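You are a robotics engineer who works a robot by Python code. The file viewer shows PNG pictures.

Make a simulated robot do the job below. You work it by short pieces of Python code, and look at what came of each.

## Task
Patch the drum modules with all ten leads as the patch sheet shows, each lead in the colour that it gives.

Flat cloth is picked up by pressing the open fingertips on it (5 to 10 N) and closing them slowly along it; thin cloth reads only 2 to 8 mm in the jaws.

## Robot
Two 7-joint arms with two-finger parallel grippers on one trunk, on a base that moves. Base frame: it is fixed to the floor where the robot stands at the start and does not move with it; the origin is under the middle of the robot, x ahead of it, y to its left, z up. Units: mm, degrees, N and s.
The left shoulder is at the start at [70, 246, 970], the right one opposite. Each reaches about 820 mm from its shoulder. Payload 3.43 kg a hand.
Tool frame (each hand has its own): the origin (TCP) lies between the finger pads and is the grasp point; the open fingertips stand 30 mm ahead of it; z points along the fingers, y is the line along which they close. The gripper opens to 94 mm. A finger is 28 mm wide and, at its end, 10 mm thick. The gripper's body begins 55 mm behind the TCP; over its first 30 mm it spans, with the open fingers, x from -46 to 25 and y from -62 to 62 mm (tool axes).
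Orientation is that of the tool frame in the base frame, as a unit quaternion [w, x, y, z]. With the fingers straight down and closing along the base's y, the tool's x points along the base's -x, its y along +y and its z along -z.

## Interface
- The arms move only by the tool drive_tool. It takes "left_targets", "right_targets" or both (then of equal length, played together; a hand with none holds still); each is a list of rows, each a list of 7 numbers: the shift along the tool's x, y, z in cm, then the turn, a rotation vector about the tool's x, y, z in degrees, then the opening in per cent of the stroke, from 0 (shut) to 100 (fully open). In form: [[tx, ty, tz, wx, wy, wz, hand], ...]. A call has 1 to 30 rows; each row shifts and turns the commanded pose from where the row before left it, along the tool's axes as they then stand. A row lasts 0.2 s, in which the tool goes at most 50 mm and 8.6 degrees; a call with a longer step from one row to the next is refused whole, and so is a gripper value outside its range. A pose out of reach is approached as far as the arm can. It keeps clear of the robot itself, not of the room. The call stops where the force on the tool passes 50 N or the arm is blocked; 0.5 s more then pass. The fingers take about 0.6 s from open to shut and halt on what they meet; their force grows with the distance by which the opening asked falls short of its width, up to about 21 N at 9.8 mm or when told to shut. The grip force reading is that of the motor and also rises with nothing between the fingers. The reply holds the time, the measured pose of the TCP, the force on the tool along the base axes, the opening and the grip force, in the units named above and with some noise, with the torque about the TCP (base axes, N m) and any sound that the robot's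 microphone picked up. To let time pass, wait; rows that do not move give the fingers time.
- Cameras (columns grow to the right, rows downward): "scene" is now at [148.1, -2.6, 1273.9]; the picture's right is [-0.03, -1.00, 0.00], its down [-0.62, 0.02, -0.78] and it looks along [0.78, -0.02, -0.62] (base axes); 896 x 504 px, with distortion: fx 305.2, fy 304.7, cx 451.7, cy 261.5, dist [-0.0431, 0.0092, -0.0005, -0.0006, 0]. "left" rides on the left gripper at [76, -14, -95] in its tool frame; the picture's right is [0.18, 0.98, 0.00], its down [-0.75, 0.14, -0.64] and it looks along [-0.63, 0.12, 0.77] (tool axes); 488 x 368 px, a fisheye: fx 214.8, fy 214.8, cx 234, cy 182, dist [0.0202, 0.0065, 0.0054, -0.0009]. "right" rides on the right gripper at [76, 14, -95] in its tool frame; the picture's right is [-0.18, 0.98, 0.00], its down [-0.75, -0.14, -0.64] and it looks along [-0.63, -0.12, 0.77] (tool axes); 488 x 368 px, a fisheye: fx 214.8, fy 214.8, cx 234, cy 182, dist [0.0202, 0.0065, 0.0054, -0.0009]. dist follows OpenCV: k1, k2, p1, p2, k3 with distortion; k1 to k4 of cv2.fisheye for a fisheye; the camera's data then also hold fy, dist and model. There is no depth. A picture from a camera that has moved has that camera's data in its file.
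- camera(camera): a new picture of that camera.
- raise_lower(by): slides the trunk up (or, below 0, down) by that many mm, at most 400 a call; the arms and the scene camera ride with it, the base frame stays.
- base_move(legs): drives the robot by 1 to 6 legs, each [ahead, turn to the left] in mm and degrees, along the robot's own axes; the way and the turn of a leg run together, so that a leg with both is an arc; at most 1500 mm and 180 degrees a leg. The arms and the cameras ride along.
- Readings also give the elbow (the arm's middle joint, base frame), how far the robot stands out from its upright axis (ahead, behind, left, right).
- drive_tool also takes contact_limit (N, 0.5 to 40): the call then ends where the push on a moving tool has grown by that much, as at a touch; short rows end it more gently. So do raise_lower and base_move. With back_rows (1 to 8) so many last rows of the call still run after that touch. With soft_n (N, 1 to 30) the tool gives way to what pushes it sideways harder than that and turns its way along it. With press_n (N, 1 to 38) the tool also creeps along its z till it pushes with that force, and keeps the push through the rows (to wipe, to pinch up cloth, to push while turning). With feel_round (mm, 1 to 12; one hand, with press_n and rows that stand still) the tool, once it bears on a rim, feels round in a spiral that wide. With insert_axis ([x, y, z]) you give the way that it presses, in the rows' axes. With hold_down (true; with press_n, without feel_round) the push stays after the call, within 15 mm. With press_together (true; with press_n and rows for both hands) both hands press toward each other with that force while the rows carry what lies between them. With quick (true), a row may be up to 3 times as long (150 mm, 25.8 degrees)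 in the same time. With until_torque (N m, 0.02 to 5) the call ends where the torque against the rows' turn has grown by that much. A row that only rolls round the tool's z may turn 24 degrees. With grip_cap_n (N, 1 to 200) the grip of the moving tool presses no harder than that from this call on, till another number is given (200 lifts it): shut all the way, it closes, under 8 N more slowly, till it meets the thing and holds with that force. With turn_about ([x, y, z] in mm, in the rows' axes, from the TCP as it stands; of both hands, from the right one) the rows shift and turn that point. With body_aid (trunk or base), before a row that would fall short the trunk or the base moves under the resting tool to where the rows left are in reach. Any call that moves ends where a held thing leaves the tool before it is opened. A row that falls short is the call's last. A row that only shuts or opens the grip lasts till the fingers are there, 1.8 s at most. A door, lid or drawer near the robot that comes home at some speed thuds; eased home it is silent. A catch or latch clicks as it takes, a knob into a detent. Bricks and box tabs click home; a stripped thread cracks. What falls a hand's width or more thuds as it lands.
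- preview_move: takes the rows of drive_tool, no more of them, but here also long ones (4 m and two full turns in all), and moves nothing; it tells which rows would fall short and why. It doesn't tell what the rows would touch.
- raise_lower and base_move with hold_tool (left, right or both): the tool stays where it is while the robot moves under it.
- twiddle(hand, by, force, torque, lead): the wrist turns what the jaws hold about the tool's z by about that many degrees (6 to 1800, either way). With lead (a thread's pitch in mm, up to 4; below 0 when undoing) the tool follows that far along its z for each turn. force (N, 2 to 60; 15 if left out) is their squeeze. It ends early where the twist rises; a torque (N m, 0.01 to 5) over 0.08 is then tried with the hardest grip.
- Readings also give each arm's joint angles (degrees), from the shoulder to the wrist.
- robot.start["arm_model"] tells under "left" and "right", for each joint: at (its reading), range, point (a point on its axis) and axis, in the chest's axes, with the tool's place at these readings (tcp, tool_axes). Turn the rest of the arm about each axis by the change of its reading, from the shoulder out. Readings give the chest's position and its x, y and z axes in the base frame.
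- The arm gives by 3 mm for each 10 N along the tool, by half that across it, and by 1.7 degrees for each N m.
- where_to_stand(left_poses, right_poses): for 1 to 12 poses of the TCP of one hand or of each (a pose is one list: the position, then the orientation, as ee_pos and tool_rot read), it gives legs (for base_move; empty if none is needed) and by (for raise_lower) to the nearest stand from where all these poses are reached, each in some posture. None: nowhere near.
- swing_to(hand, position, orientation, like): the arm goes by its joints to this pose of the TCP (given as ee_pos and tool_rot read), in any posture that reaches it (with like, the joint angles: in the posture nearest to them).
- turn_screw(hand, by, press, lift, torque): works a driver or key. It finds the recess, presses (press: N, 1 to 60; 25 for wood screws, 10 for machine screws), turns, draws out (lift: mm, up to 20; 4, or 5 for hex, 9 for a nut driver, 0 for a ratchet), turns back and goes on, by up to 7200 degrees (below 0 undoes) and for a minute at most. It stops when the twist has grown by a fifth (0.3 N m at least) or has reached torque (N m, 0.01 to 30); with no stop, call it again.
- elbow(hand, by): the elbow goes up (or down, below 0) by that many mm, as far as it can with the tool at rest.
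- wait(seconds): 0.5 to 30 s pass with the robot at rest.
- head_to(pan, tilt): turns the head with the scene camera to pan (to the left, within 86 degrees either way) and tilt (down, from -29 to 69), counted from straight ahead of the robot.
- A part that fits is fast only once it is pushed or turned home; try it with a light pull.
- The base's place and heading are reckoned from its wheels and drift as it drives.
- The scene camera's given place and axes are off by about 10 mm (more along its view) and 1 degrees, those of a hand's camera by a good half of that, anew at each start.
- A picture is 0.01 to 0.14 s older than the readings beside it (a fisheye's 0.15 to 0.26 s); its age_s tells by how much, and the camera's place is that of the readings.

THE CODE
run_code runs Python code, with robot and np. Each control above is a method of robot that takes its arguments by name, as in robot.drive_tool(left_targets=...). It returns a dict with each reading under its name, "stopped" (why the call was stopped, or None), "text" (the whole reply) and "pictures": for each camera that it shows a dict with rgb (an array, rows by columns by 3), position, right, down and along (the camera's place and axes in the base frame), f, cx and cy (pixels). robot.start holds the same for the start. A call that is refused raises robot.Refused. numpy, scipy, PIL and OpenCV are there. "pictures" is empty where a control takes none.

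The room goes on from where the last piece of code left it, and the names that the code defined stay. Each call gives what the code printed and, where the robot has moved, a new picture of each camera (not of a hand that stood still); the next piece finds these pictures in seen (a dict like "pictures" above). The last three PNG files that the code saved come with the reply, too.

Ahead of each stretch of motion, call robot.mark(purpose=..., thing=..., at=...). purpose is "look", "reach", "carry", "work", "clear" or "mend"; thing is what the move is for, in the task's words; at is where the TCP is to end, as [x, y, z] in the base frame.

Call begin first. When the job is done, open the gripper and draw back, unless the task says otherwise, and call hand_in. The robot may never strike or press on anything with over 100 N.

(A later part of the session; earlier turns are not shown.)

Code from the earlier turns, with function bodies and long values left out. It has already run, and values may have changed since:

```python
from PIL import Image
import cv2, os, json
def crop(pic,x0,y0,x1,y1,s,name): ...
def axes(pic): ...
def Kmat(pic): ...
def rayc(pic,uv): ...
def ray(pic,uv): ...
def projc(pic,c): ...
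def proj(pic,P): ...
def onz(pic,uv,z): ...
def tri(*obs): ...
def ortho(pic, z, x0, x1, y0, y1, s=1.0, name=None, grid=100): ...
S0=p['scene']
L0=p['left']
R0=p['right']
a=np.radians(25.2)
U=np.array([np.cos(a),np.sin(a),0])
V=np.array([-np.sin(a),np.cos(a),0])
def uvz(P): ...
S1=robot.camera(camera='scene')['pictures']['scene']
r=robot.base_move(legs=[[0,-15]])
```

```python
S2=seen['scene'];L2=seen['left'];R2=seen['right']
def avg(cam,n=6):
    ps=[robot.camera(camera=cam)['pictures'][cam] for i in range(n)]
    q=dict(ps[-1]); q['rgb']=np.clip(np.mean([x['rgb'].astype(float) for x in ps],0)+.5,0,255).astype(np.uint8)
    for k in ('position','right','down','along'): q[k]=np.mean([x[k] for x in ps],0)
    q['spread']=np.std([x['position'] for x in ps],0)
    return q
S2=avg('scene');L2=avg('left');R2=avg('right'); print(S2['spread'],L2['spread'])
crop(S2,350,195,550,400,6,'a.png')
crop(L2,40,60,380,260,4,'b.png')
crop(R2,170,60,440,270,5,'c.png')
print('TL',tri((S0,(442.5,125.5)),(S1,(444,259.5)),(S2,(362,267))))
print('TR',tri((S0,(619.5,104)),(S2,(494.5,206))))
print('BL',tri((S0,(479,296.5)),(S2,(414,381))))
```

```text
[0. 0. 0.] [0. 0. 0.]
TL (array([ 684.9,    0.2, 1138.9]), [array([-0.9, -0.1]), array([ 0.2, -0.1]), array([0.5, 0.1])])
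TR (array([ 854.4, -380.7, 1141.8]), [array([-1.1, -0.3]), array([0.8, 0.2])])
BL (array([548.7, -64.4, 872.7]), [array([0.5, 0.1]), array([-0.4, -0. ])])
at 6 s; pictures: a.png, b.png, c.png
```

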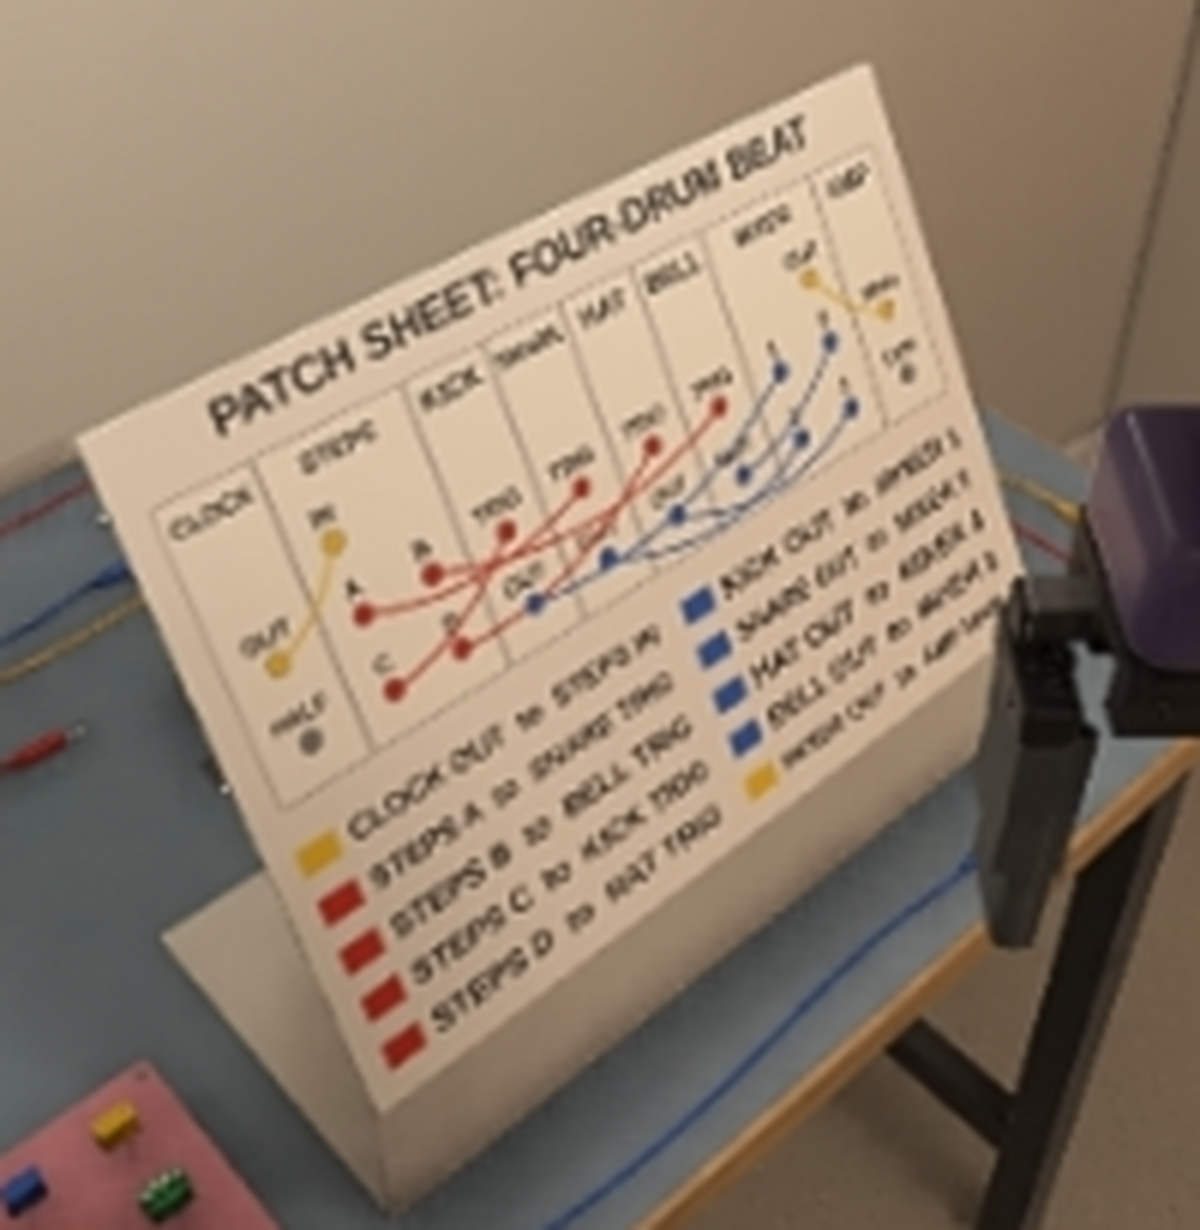

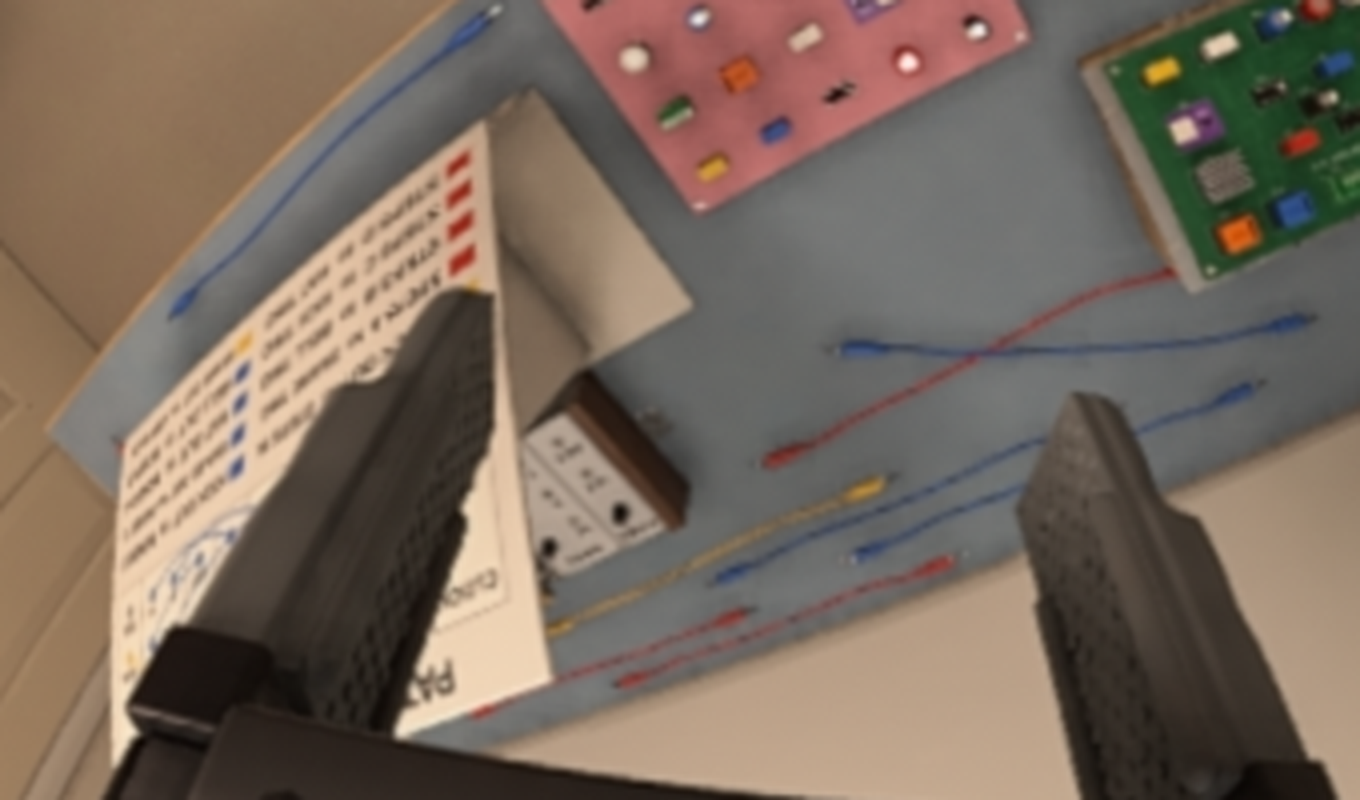

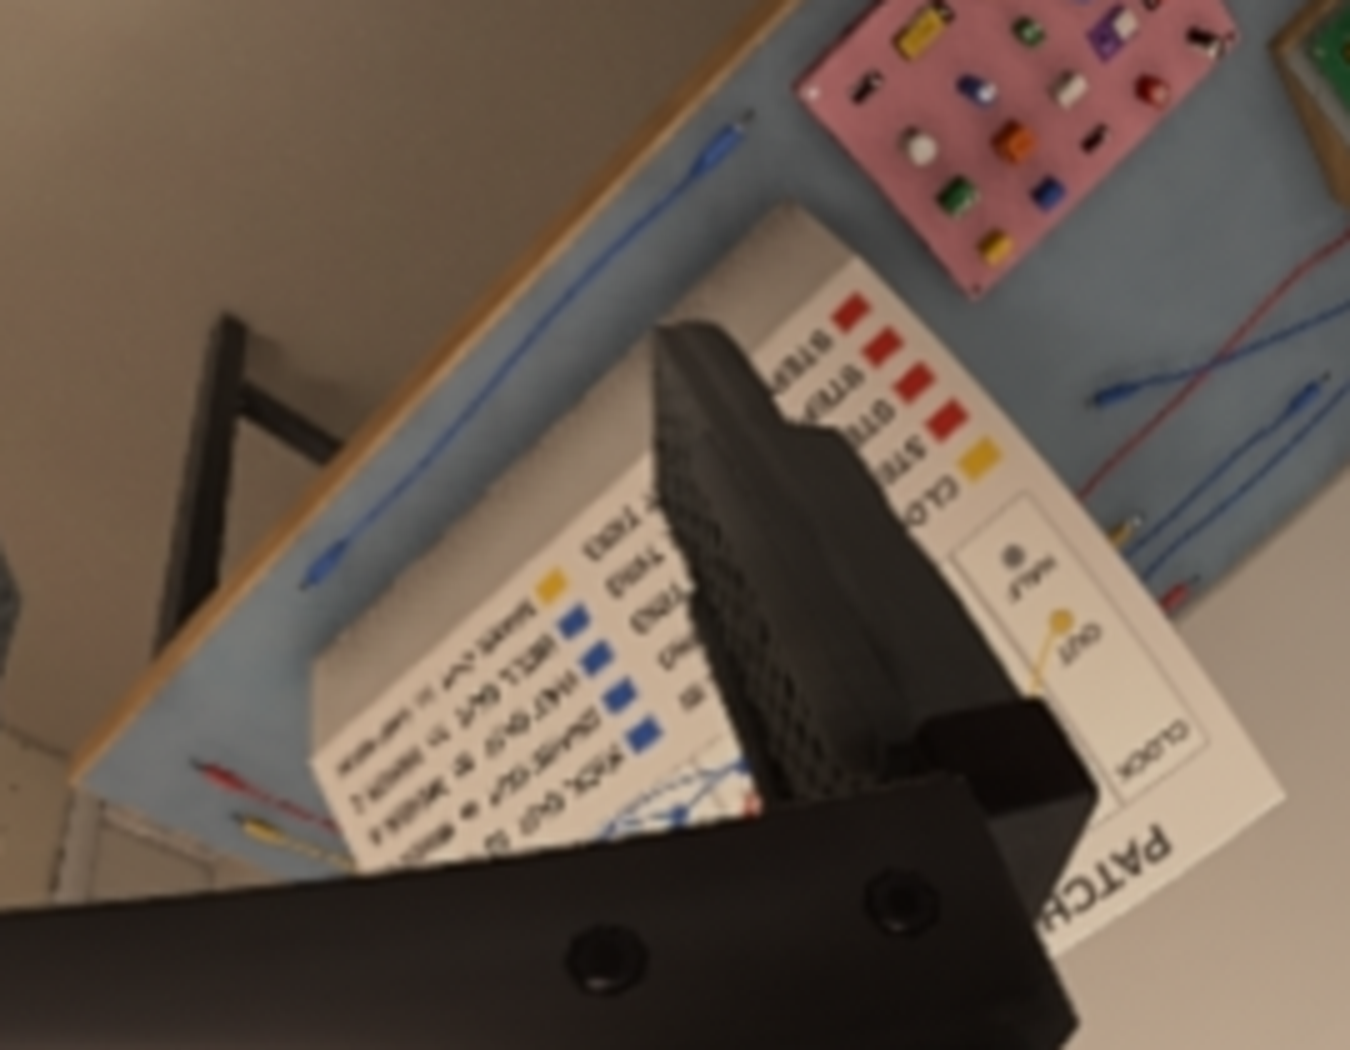

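```python
robot.mark(purpose="look",thing="room to park the patch sheet",at=[347,-245,1238])
r=robot.head_to(pan=-80,tilt=45)
S3=avg('scene',3)
print({k:v for k,v in S3.items() if k!='rgb'})
crop(S3,0,0,896,504,1.6,'a.png')
```

```text
{'position': array([  40.7, -104.6, 1545.7]), 'right': array([-1. ,  0.1,  0. ]), 'down': array([ 0.1,  0.7, -0.7]), 'along': array([-0.1, -0.7, -0.7]), 'f': 305.2, 'cx': 451.7, 'cy': 261.5, 'fy': 304.7, 'dist': array([-0.,  0., -0., -0.,  0.]), 'model': 'radial', 'age_s': 0.036, 'spread': array([0., 0., 0.])}
at 7 s; pictures: scene, a.png
```

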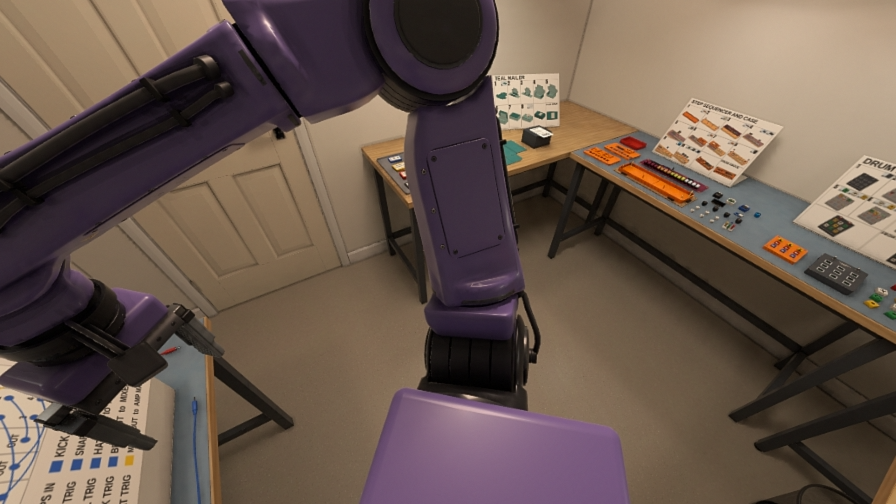

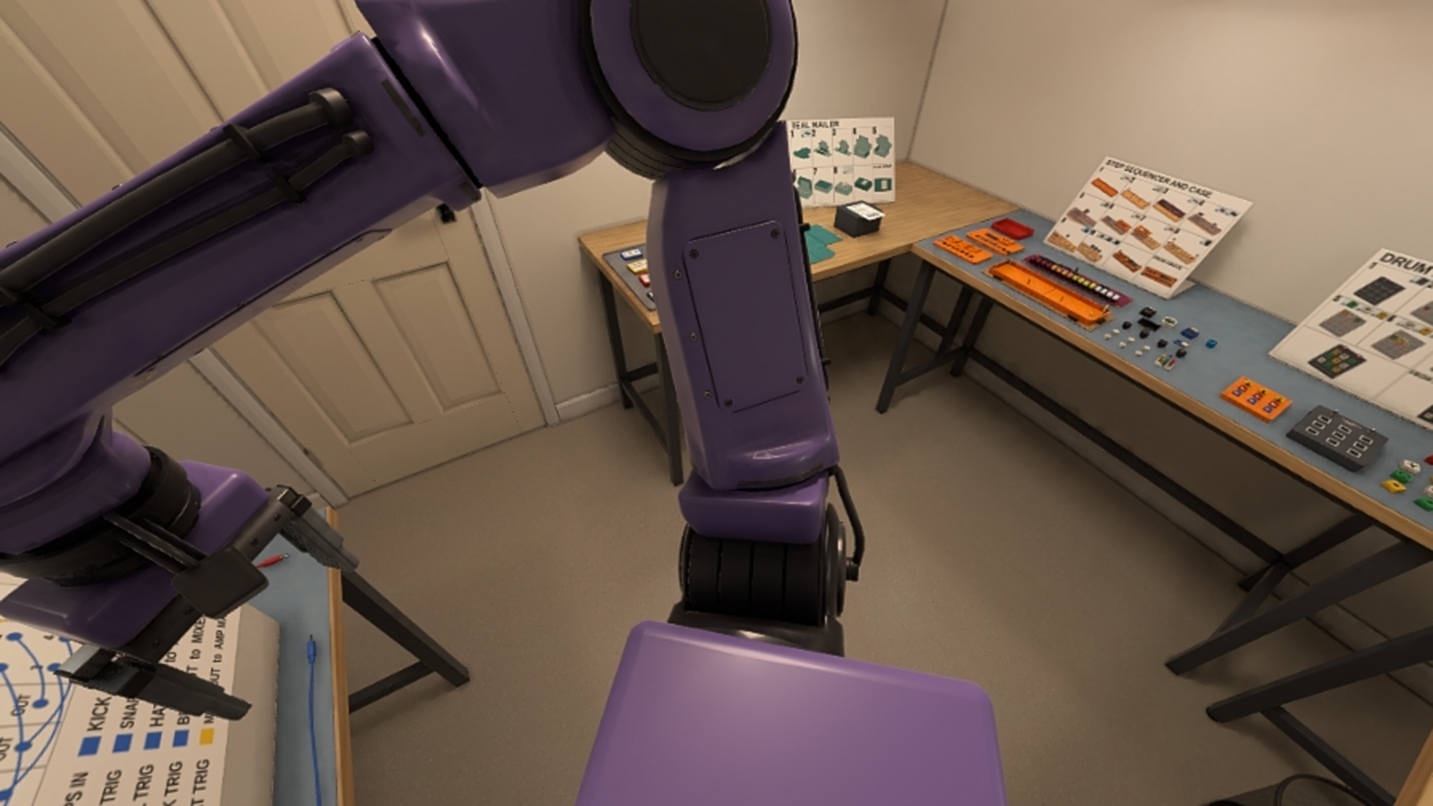

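```python
r=robot.head_to(pan=85,tilt=50)
S4=avg('scene',3)
crop(S4,0,0,896,504,1.6,'a.png')
def orthoT(pic,z,u0,u1,v0,v1,s=1.0,name=None,grid=100,ticks=True):
    us=np.arange(u1,u0,-1/s); vs=np.arange(v1,v0,-1/s)
    X,Y=np.meshgrid(us,vs,indexing='ij')
    P=X.ravel()[:,None]*U+Y.ravel()[:,None]*V+np.array([0,0,z])
    uv=proj(pic,P); back=((P-pic['position'])@pic['along'])<0.2*np.linalg.norm(P-pic['position'],axis=1); uv[back]=-9
    uv=uv.reshape(X.shape+(2,)).astype(np.float32)
    im=cv2.remap(pic['rgb'],uv[...,0],uv[...,1],cv2.INTER_CUBIC)
    if grid:
        for x in np.arange(np.ceil(u0/grid)*grid,u1,grid):
            r=int((u1-x)*s); cv2.putText(im,str(int(x)),(2,r+4),0,0.4,(255,255,0),1)
            for y in np.arange(np.ceil(v0/grid)*grid,v1,grid):
                if ticks: cv2.drawMarker(im,(int((v1-y)*s),r),(255,255,0),0,5,1)
        for y in np.arange(np.ceil(v0/grid)*grid,v1,grid):
            c=int((v1-y)*s); cv2.putText(im,str(int(y)),(c-14,14),0,0.4,(255,255,0),1)
    if name: Image.fromarray(im).save(name)
    return im
orthoT(S3,785,-2000,800,-2000,400,0.4,'b.png',grid=200)
orthoT(L2,785,350,1100,-1000,350,1.0,'c.png',grid=100)
```

```text
at 10 s; pictures: scene, a.png, b.png, c.png
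```

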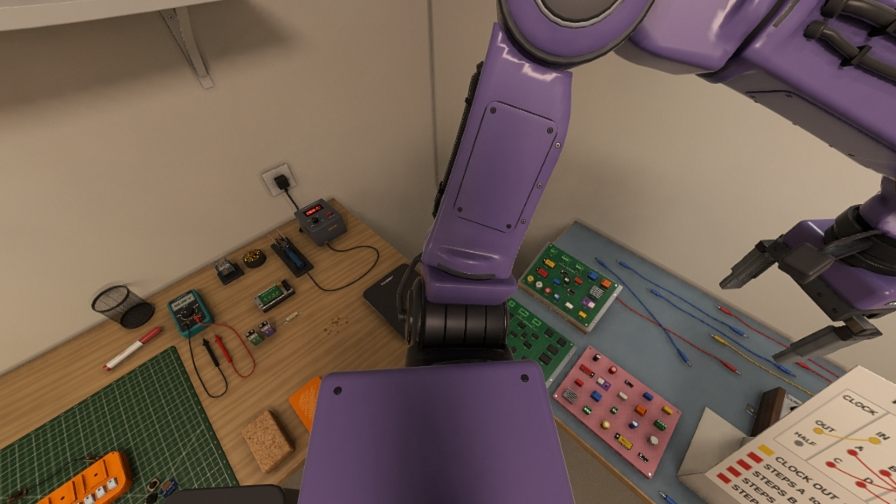

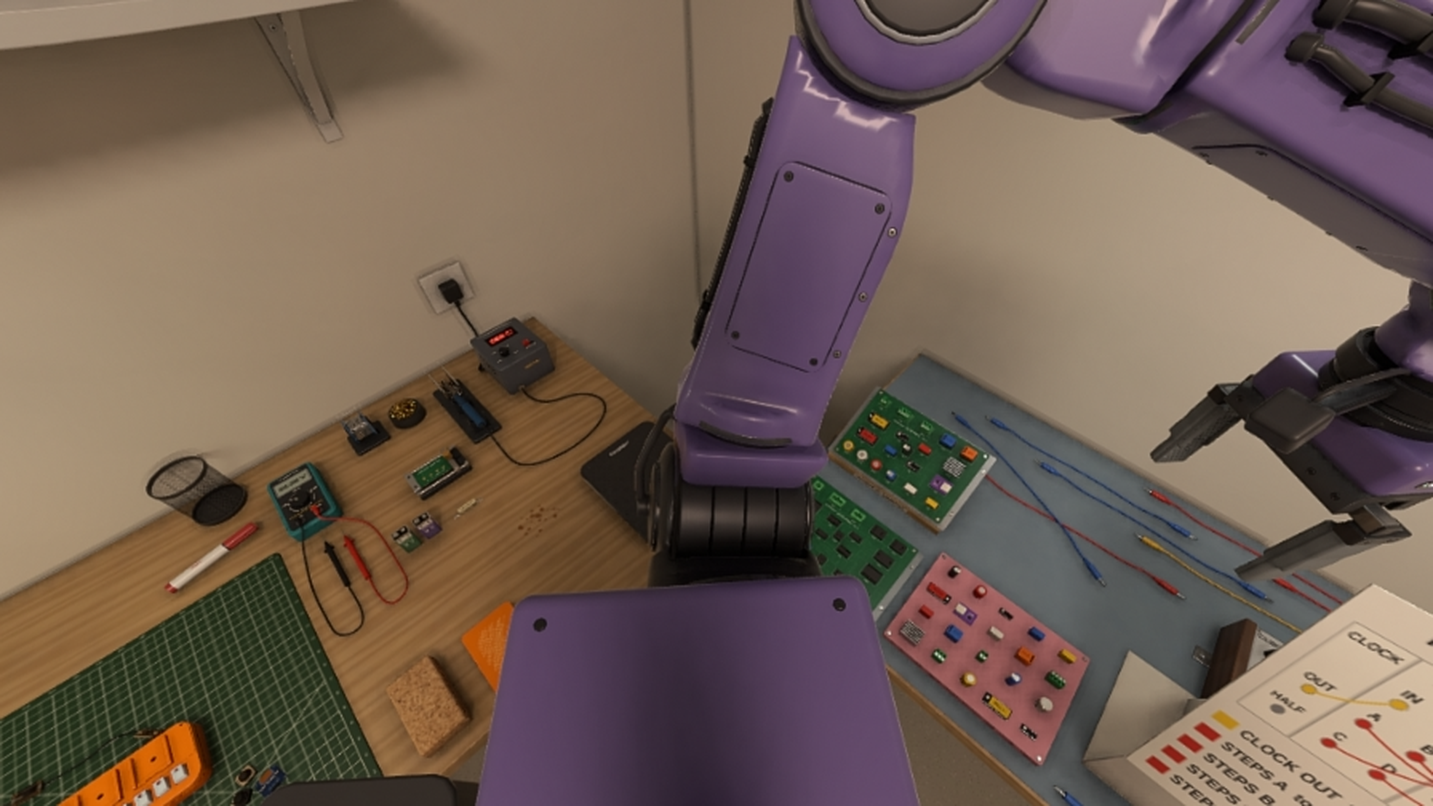

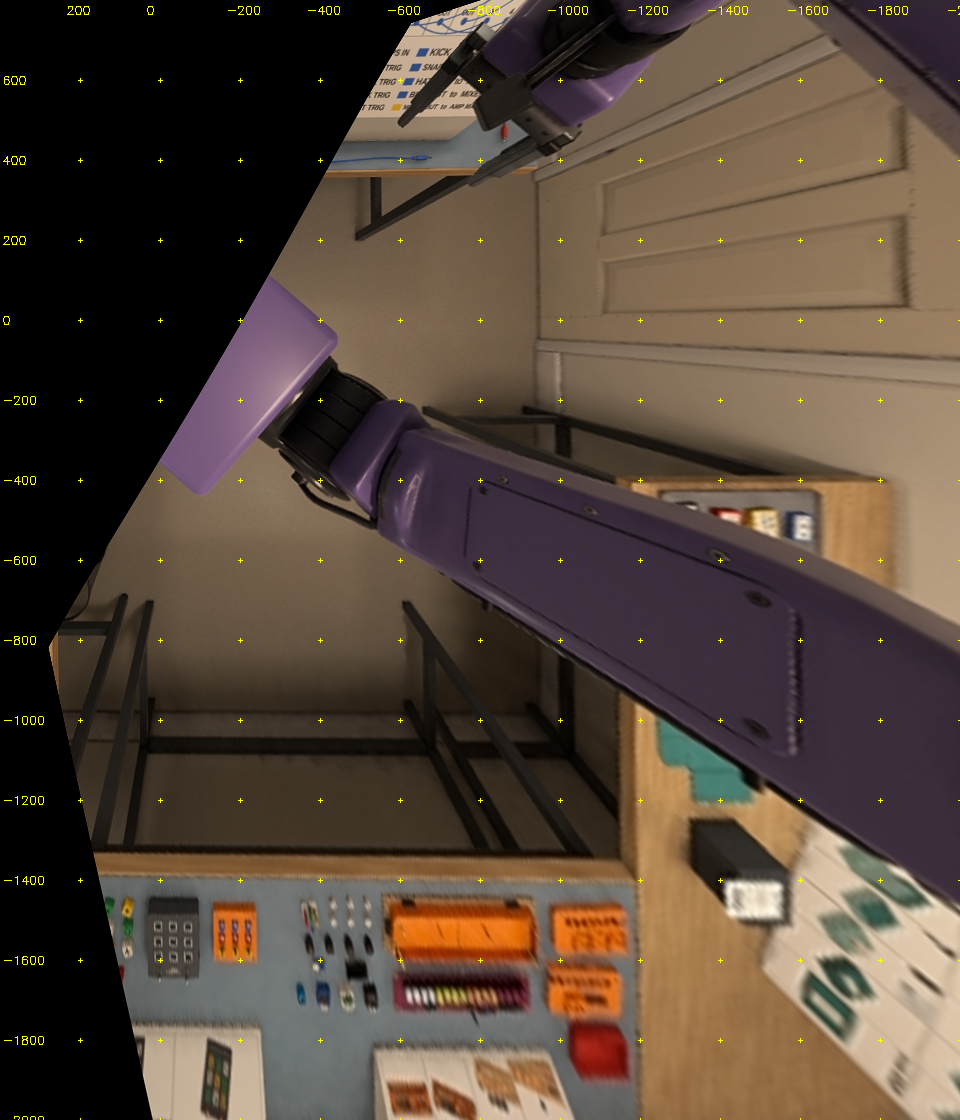

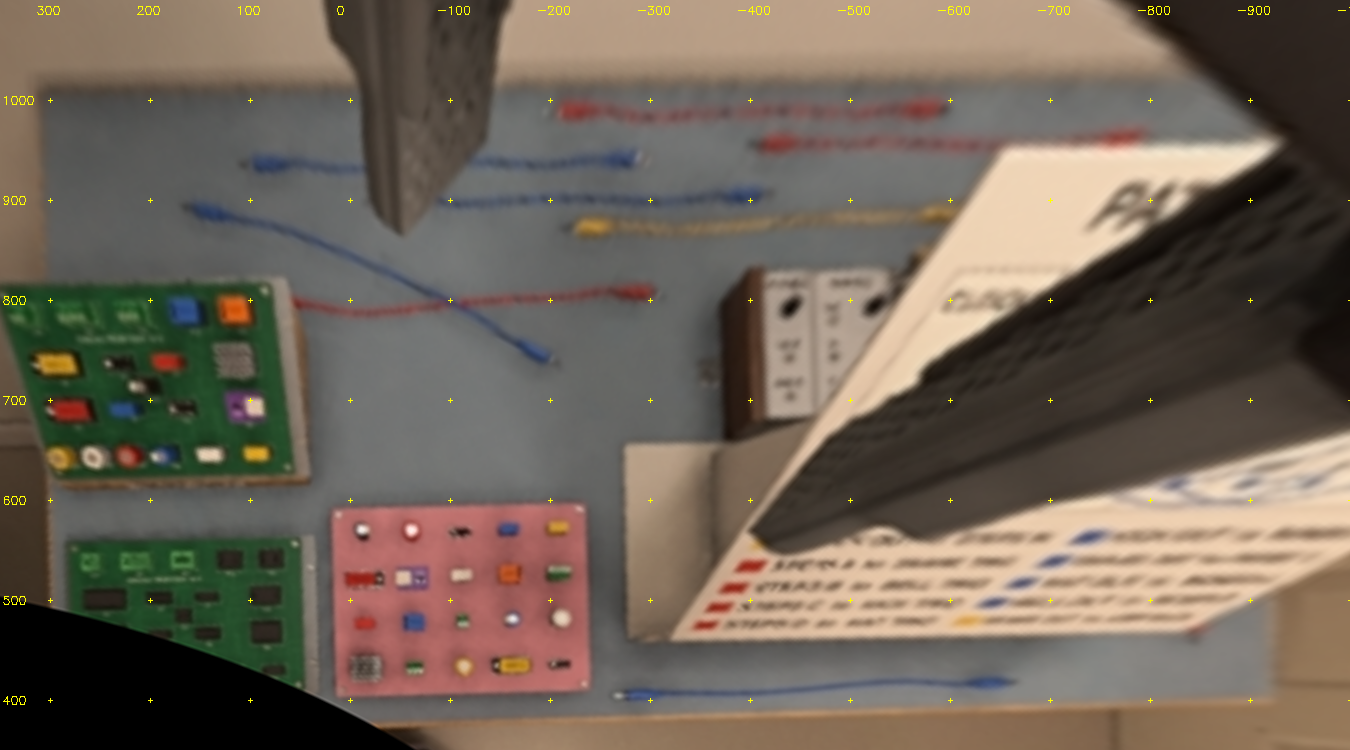

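```python
lib=r'''
import numpy as np, cv2
from PIL import Image
from scipy.spatial.transform import Rotation as Rot, Slerp
from scipy.optimize import least_squares
Z=np.array([0,0,1.])
ST={}
def upd(r):
    for k,v in r.items():
        if k not in('pictures','text'): ST[k]=v
    return r
def q2R(q): return Rot.from_quat([q[1],q[2],q[3],q[0]]).as_matrix()
def R2q(R):
    q=Rot.from_matrix(R).as_quat(); return [float(q[3]),float(q[0]),float(q[1]),float(q[2])]
def pose(h): return np.array(ST[h+'_ee_pos'],float),q2R(ST[h+'_tool_rot'])
def unit(v): v=np.array(v,float); return v/np.linalg.norm(v)
def rv(axis,deg): return Rot.from_rotvec(unit(axis)*np.radians(deg)).as_matrix()
def Rzx(z,x):
    z=unit(z); x=unit(np.array(x)-z*np.dot(x,z)); return np.c_[x,np.cross(z,x),z]
def ang(Ra,Rb): return np.degrees(np.linalg.norm(Rot.from_matrix(Ra.T@Rb).as_rotvec()))
AM=robot.start['arm_model']
def fk(h,q):
    m=AM[h]; R=np.eye(3); t=np.zeros(3); pts=[]; axs=[]
    for i in range(7):
        p=np.array(m['point'][i]); a=unit(m['axis'][i]); pts.append(R@p+t); axs.append(R@a)
        Ri=Rot.from_rotvec(a*np.radians(q[i]-m['at'][i])).as_matrix()
        t=R@(p-Ri@p)+t; R=R@Ri
    return R@np.array(m['tcp'])+t,R@np.array(m['tool_axes']).T,np.array(pts),np.array(axs)
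def chest(): return np.array(ST['chest position'],float),np.array(ST['chest axes'],float)
def ik(h,P,R,q0,ch=None,it=120,pull=None):
    c,C=ch if ch is not None else chest()
    Pc=C.T@(P-c); Rc=C.T@R; rg=np.array(AM[h]['range']); lo=rg[:,0]+2; hi=rg[:,1]-2
    q=np.clip(np.array(q0,float),lo,hi)
    for k in range(it):
        p,r,pts,ax=fk(h,q)
        e=np.r_[Pc-p,200*Rot.from_matrix(Rc@r.T).as_rotvec()]
        if np.linalg.norm(e)<0.2 and (pull is None or k>25): break
        J=np.r_[np.cross(ax,p-pts).T,200*ax.T]
        n=np.linalg.norm(e); ee=e*min(1,80/max(n,1e-9))
        for rep in range(3):
            Ji=J.T@np.linalg.inv(J@J.T+100*np.eye(6)); dq=np.degrees(Ji@ee)
            if pull is not None and k<25: dq+=(np.eye(7)-Ji@J)@np.clip(0.3*(np.array(pull)-q),-6,6)*(np.abs(J).sum(0)>0)
            bad=((q+dq>hi)&(q>=hi-1e-6))|((q+dq<lo)&(q<=lo+1e-6))
            if not bad.any(): break
            J=J.copy(); J[:,bad]=0
        q=np.clip(q+dq,lo,hi)
    p,r,pts,ax=fk(h,q)
    err=np.linalg.norm(np.r_[Pc-p,200*Rot.from_matrix(Rc@r.T).as_rotvec()])
    return q,err,pts@C.T+c
def path(P0,R0,g0,wps,step=42,rstep=7.5,blend=25,ease=True,n=None):
    """dense path through waypoints (P,R,g), corners rounded, resampled to rows"""
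    W=[(np.array(P0,float),R0,g0)]
    for w in wps:
        W.append((np.array(w[0],float) if w[0] is not None else W[-1][0],w[1] if w[1] is not None else W[-1][1],w[2] if len(w)>2 and w[2] is not None else W[-1][2]))
    Ps=[W[0][0]];Qs=[Rot.from_matrix(R0).as_quat()];G=[g0]
    for a,b in zip(W[:-1],W[1:]):
        m=max(2,int(max(np.linalg.norm(b[0]-a[0]),ang(a[1],b[1])*step/rstep)))
        t=np.arange(1,m+1)/m; qs=Slerp([0,1],Rot.from_matrix([a[1],b[1]]))(t).as_quat()
        for tt,q in zip(t,qs):
            Ps.append(a[0]+(b[0]-a[0])*tt); Qs.append(q if q@Qs[-1]>0 else -q); G.append(a[2]+(b[2]-a[2])*tt)
    A=np.c_[Ps,Qs,G]; N=len(A)
    if blend and len(W)>2:
        B=A.copy()
        for i in range(N):
            w=min(blend,i,N-1-i); B[i]=A[i-w:i+w+1].mean(0)
        A=B
    Rs=Rot.from_quat(A[:,3:7])
    d=np.maximum(np.linalg.norm(np.diff(A[:,:3],axis=0),axis=1)/step,np.degrees((Rs[:-1].inv()*Rs[1:]).magnitude())/rstep)+1e-9
    s=np.r_[0,np.cumsum(d)]; L=s[-1]
    k=max(1,int(np.ceil(L+(1.0 if ease and L>0.5 else 0)-1e-6)))
    if n: k=max(k,n)
    w=np.ones(k)
    if ease and k>=3: w[0]=0.6; w[-1]=0.4
    ts=np.cumsum(w)/w.sum()*L
    out=[]
    for t in ts:
        v=np.array([np.interp(t,s,A[:,j]) for j in range(8)])
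        out.append((v[:3],Rot.from_quat(v[3:7]).as_matrix(),float(np.clip(v[7],0,100))))
    return out
def torows(P0,R0,pp):
    rows=[];P,R=P0,R0
    for p,r,g in pp:
        rows.append([float(x) for x in np.r_[R.T@(p-P)/10,np.degrees(Rot.from_matrix(R.T@r).as_rotvec()),g]]); P,R=p,r
    return rows
GR={'left':100.,'right':100.}
def brief(r,hs=('left','right')):
    if r.get('stopped'): print('STOPPED:',r['stopped'])
    for h in hs:
        P,R=pose(h); print(h,'T',toT(P).round(1),'z',dirT(R[:,2]).round(2).tolist(),'x',dirT(R[:,0]).round(2).tolist(),'F',dirT(ST[h+'_force']).round(1),'w',ST[h+'_width'],'gf',ST[h+'_finger_force'],'q',np.round(ST[h+'_joint angles']).astype(int).tolist())
    known=('clock','left_','right_','trunk travel','robot x','stands out','chest ','head pan')
    for l in r['text'].split('\n'):
        if not l.startswith(known): print('  |',l)
def plan(left=None,right=None,**kw):
    pl={}
    for h,w in(('left',left),('right',right)):
        if w: P,R=pose(h); pl[h]=path(P,R,GR[h],w,**kw)
    n=max(len(v) for v in pl.values())
    for h,w in(('left',left),('right',right)):
        if w and len(pl[h])<n: P,R=pose(h); pl[h]=path(P,R,GR[h],w,n=n,**kw)
    return {h:torows(*pose(h),v) for h,v in pl.items()}
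def run(rows,hold=0,quiet=False,**kw):
    rows={h:v+[[0,0,0,0,0,0,v[-1][6]]]*hold for h,v in rows.items()}
    n=len(next(iter(rows.values()))); parts=int(np.ceil(n/30)); m=int(np.ceil(n/parts))
    for i in range(0,n,m):
        r=upd(robot.drive_tool(**{h+'_targets':v[i:i+m] for h,v in rows.items()},**kw))
        for h,v in rows.items(): GR[h]=v[i:i+m][-1][6]
        if r.get('stopped'): break
    if not quiet: brief(r,tuple(rows))
    return r
def go(left=None,right=None,step=42,rstep=7.5,blend=25,ease=True,**kw):
    return run(plan(left,right,step=step,rstep=rstep,blend=blend,ease=ease),**kw)
def pv(left=None,right=None):
    rows=plan(left,right,step=48,rstep=8.4)
    if len(next(iter(rows.values())))>30: rows=plan(left,right,step=96,rstep=17)
    r=robot.preview_move(**{h+'_targets':v for h,v in rows.items()}); print(r['text']); return r
def grip(h,g,**kw): return run({h:[[0,0,0,0,0,0,g]]},**kw)
TF={'a':25.2,'o':np.zeros(3)}
def TR(): return rv(Z,TF['a'])
def toT(P): return (np.array(P,float)-TF['o'])@TR()
def frT(p): return np.array(p,float)@TR().T+TF['o']
def dirT(d): return np.array(d,float)@TR()
def dfr(d): return np.array(d,float)@TR().T
def mark(purpose,thing,P): robot.mark(purpose=purpose,thing=thing,at=[round(float(x),1) for x in P])
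'''
open('lib.py','w').write(lib); exec(lib)
upd(r)
for h in('left','right'):
    p_,R_,_,_=fk(h,ST[h+'_joint angles']); c,C=chest(); print(C@p_+c,pose(h)[0],ang(C@R_,pose(h)[1]))
crop(S4,670,340,896,504,6,'a.png')
crop(L0,0,100,120,330,5,'b.png')
crop(S3,0,330,230,504,5,'c.png')
```

```text
[ 380.6  344.5 1246.1] [ 500.3  108.5 1244.7] 29.88322842847987
[ 422.3  -39.7 1239.4] [ 346.9 -244.9 1238.9] 29.880299017140604
at 10 s; pictures: a.png, b.png, c.png
```

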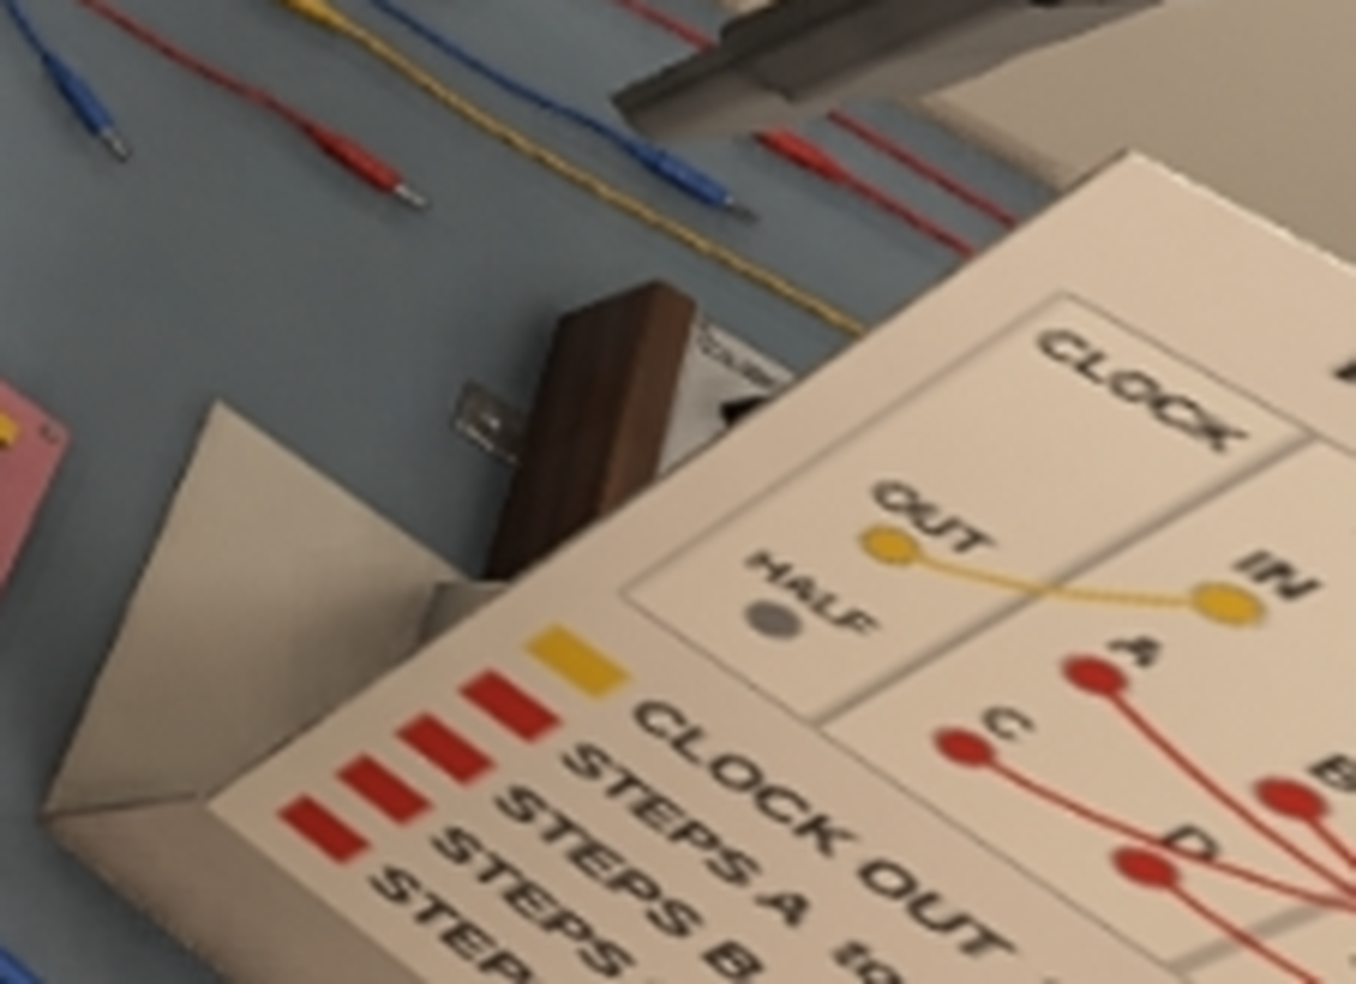

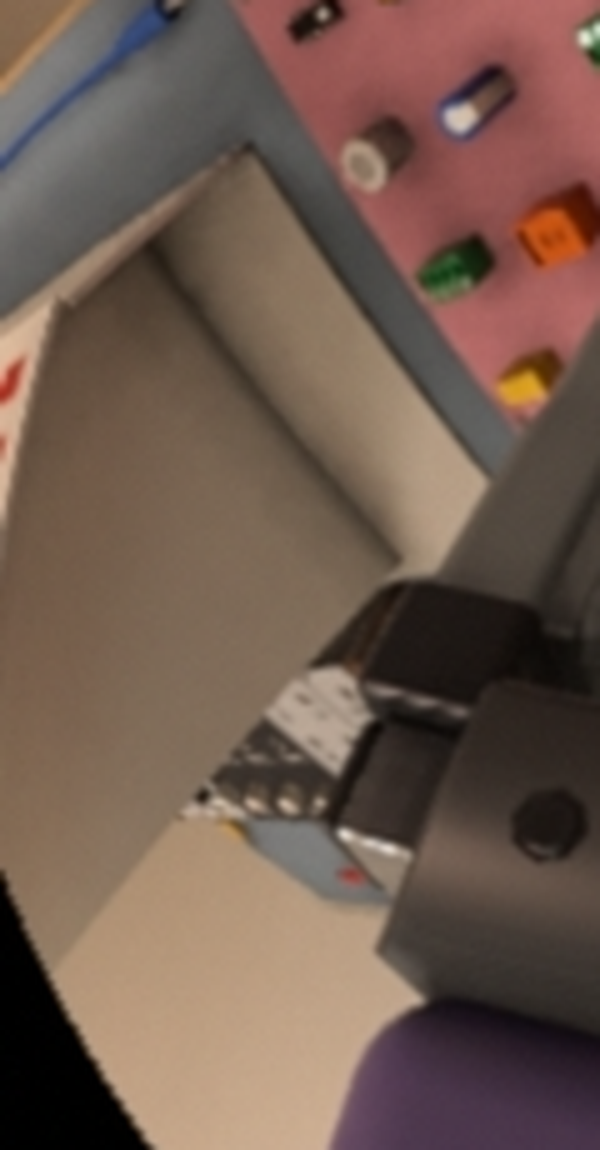

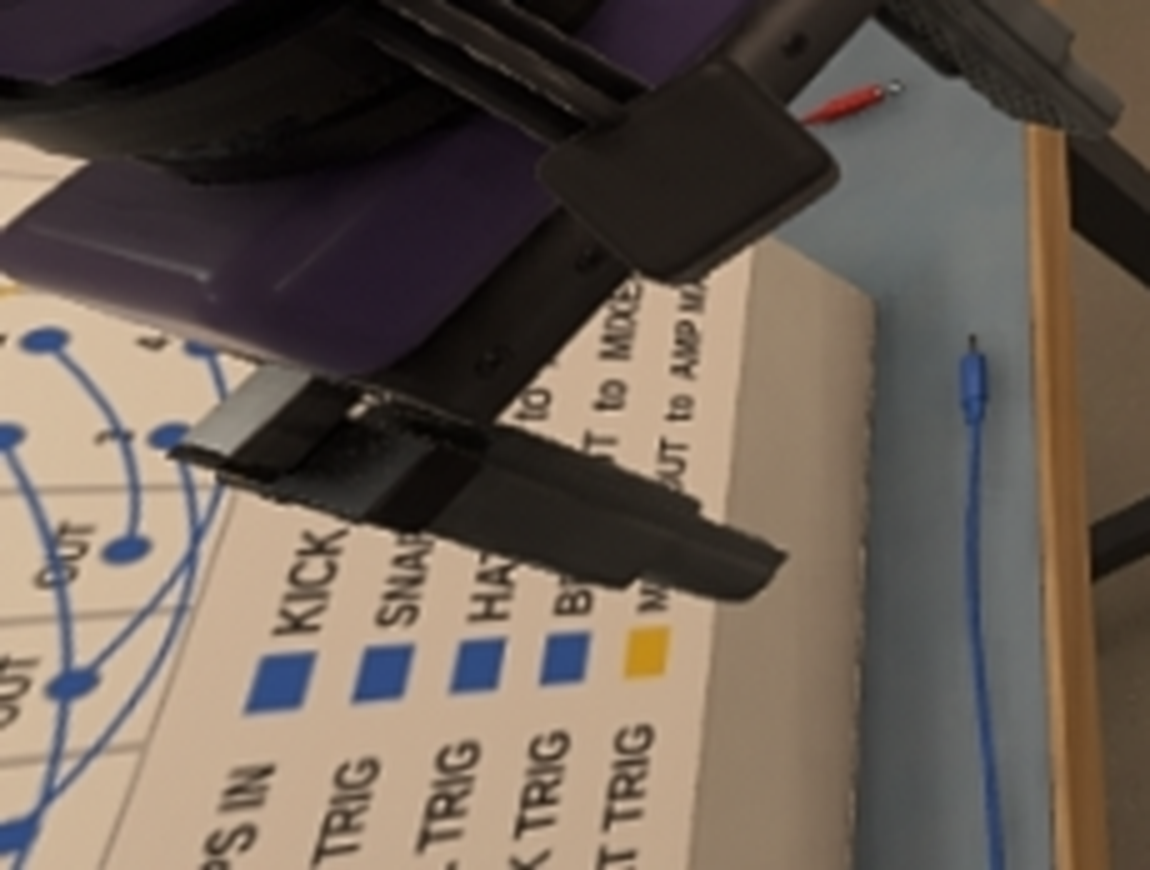

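```python
lib=lib.replace("np.array(ST['chest axes'],float)","np.array(ST['chest axes'],float).T")
lib+=r'''
def base():
    x,y,hd=ST['robot x, y, heading']; return np.array([x,y,0.]),hd
def legs_to(P,hd,back=False):
    B,h0=base(); d=np.array(P)-B; dist=np.hypot(d[0],d[1]); b=np.degrees(np.arctan2(d[1],d[0]))+(180 if back else 0)
    w=lambda a:(a+180)%360-180
    return [[0,float(w(b-h0))],[float(-dist if back else dist),0],[0,float(w(hd-b))]]
def bbrief(r):
    B,hd=base(); print('base T',toT(B).round(1),'hd',round(hd-TF['a'],1),'chest z',ST['chest position'][2],'out',ST['stands out']); brief(r)
'''
open('lib.py','w').write(lib); exec(lib); upd(r)
mark("reach","patch sheet",frT([620,-500,1140]))
upd(robot.head_to(pan=0,tilt=52))
lg=legs_to(frT([130,-470,0]),25.2); print(lg)
r=upd(robot.base_move(legs=lg)); bbrief(r)
```

```text
[[0, -33.9750576103952], [486.3384226728044, 0], [0, 74.3750576103952]]
base T [ 130.6 -465.1    0. ] hd -1.2 chest z 1252.5 out [516.0, 272.0, 408.0, 425.0]
left T [ 591.8 -236.6 1246.5] z [0.0, 0.0, -1.0] x [-1.0, 0.02, -0.0] F [ 0.1  0.9 -0.2] w 94.2 gf 0.0 q [170, 20, 16, 105, 1, -84, 45]
right T [ 525.5 -617.9 1238.3] z [0.0, 0.0, -1.0] x [-1.0, 0.02, 0.0] F [0.7 0.6 0.4] w 94.0 gf 0.1 q [169, 24, 33, 116, -4, -84, 66]
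at 20 s; pictures: scene, right, left
```

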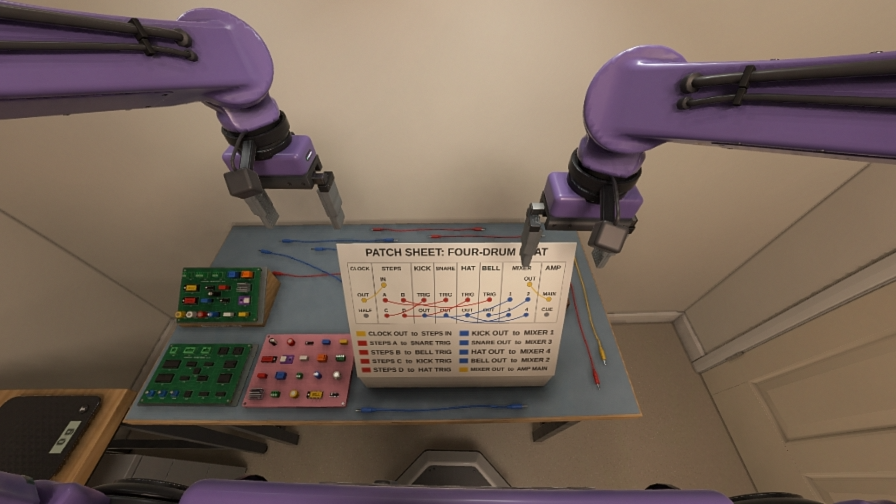

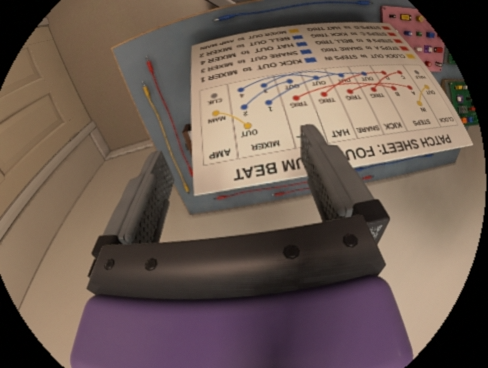

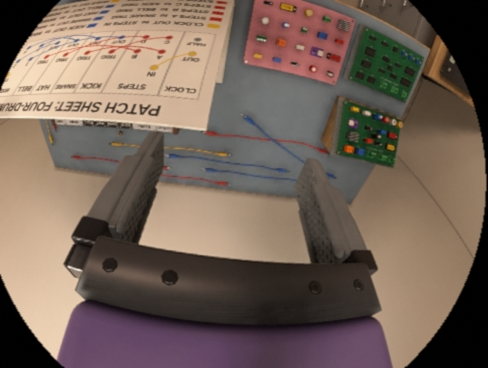

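```python
S5=avg('scene');L5=avg('left');R5=avg('right')
crop(S5,330,230,620,420,5,'a.png')
crop(R5,130,0,488,220,4,'b.png')
crop(L5,0,0,420,220,3.4,'c.png')
```

```text
at 20 s; pictures: a.png, b.png, c.png
```

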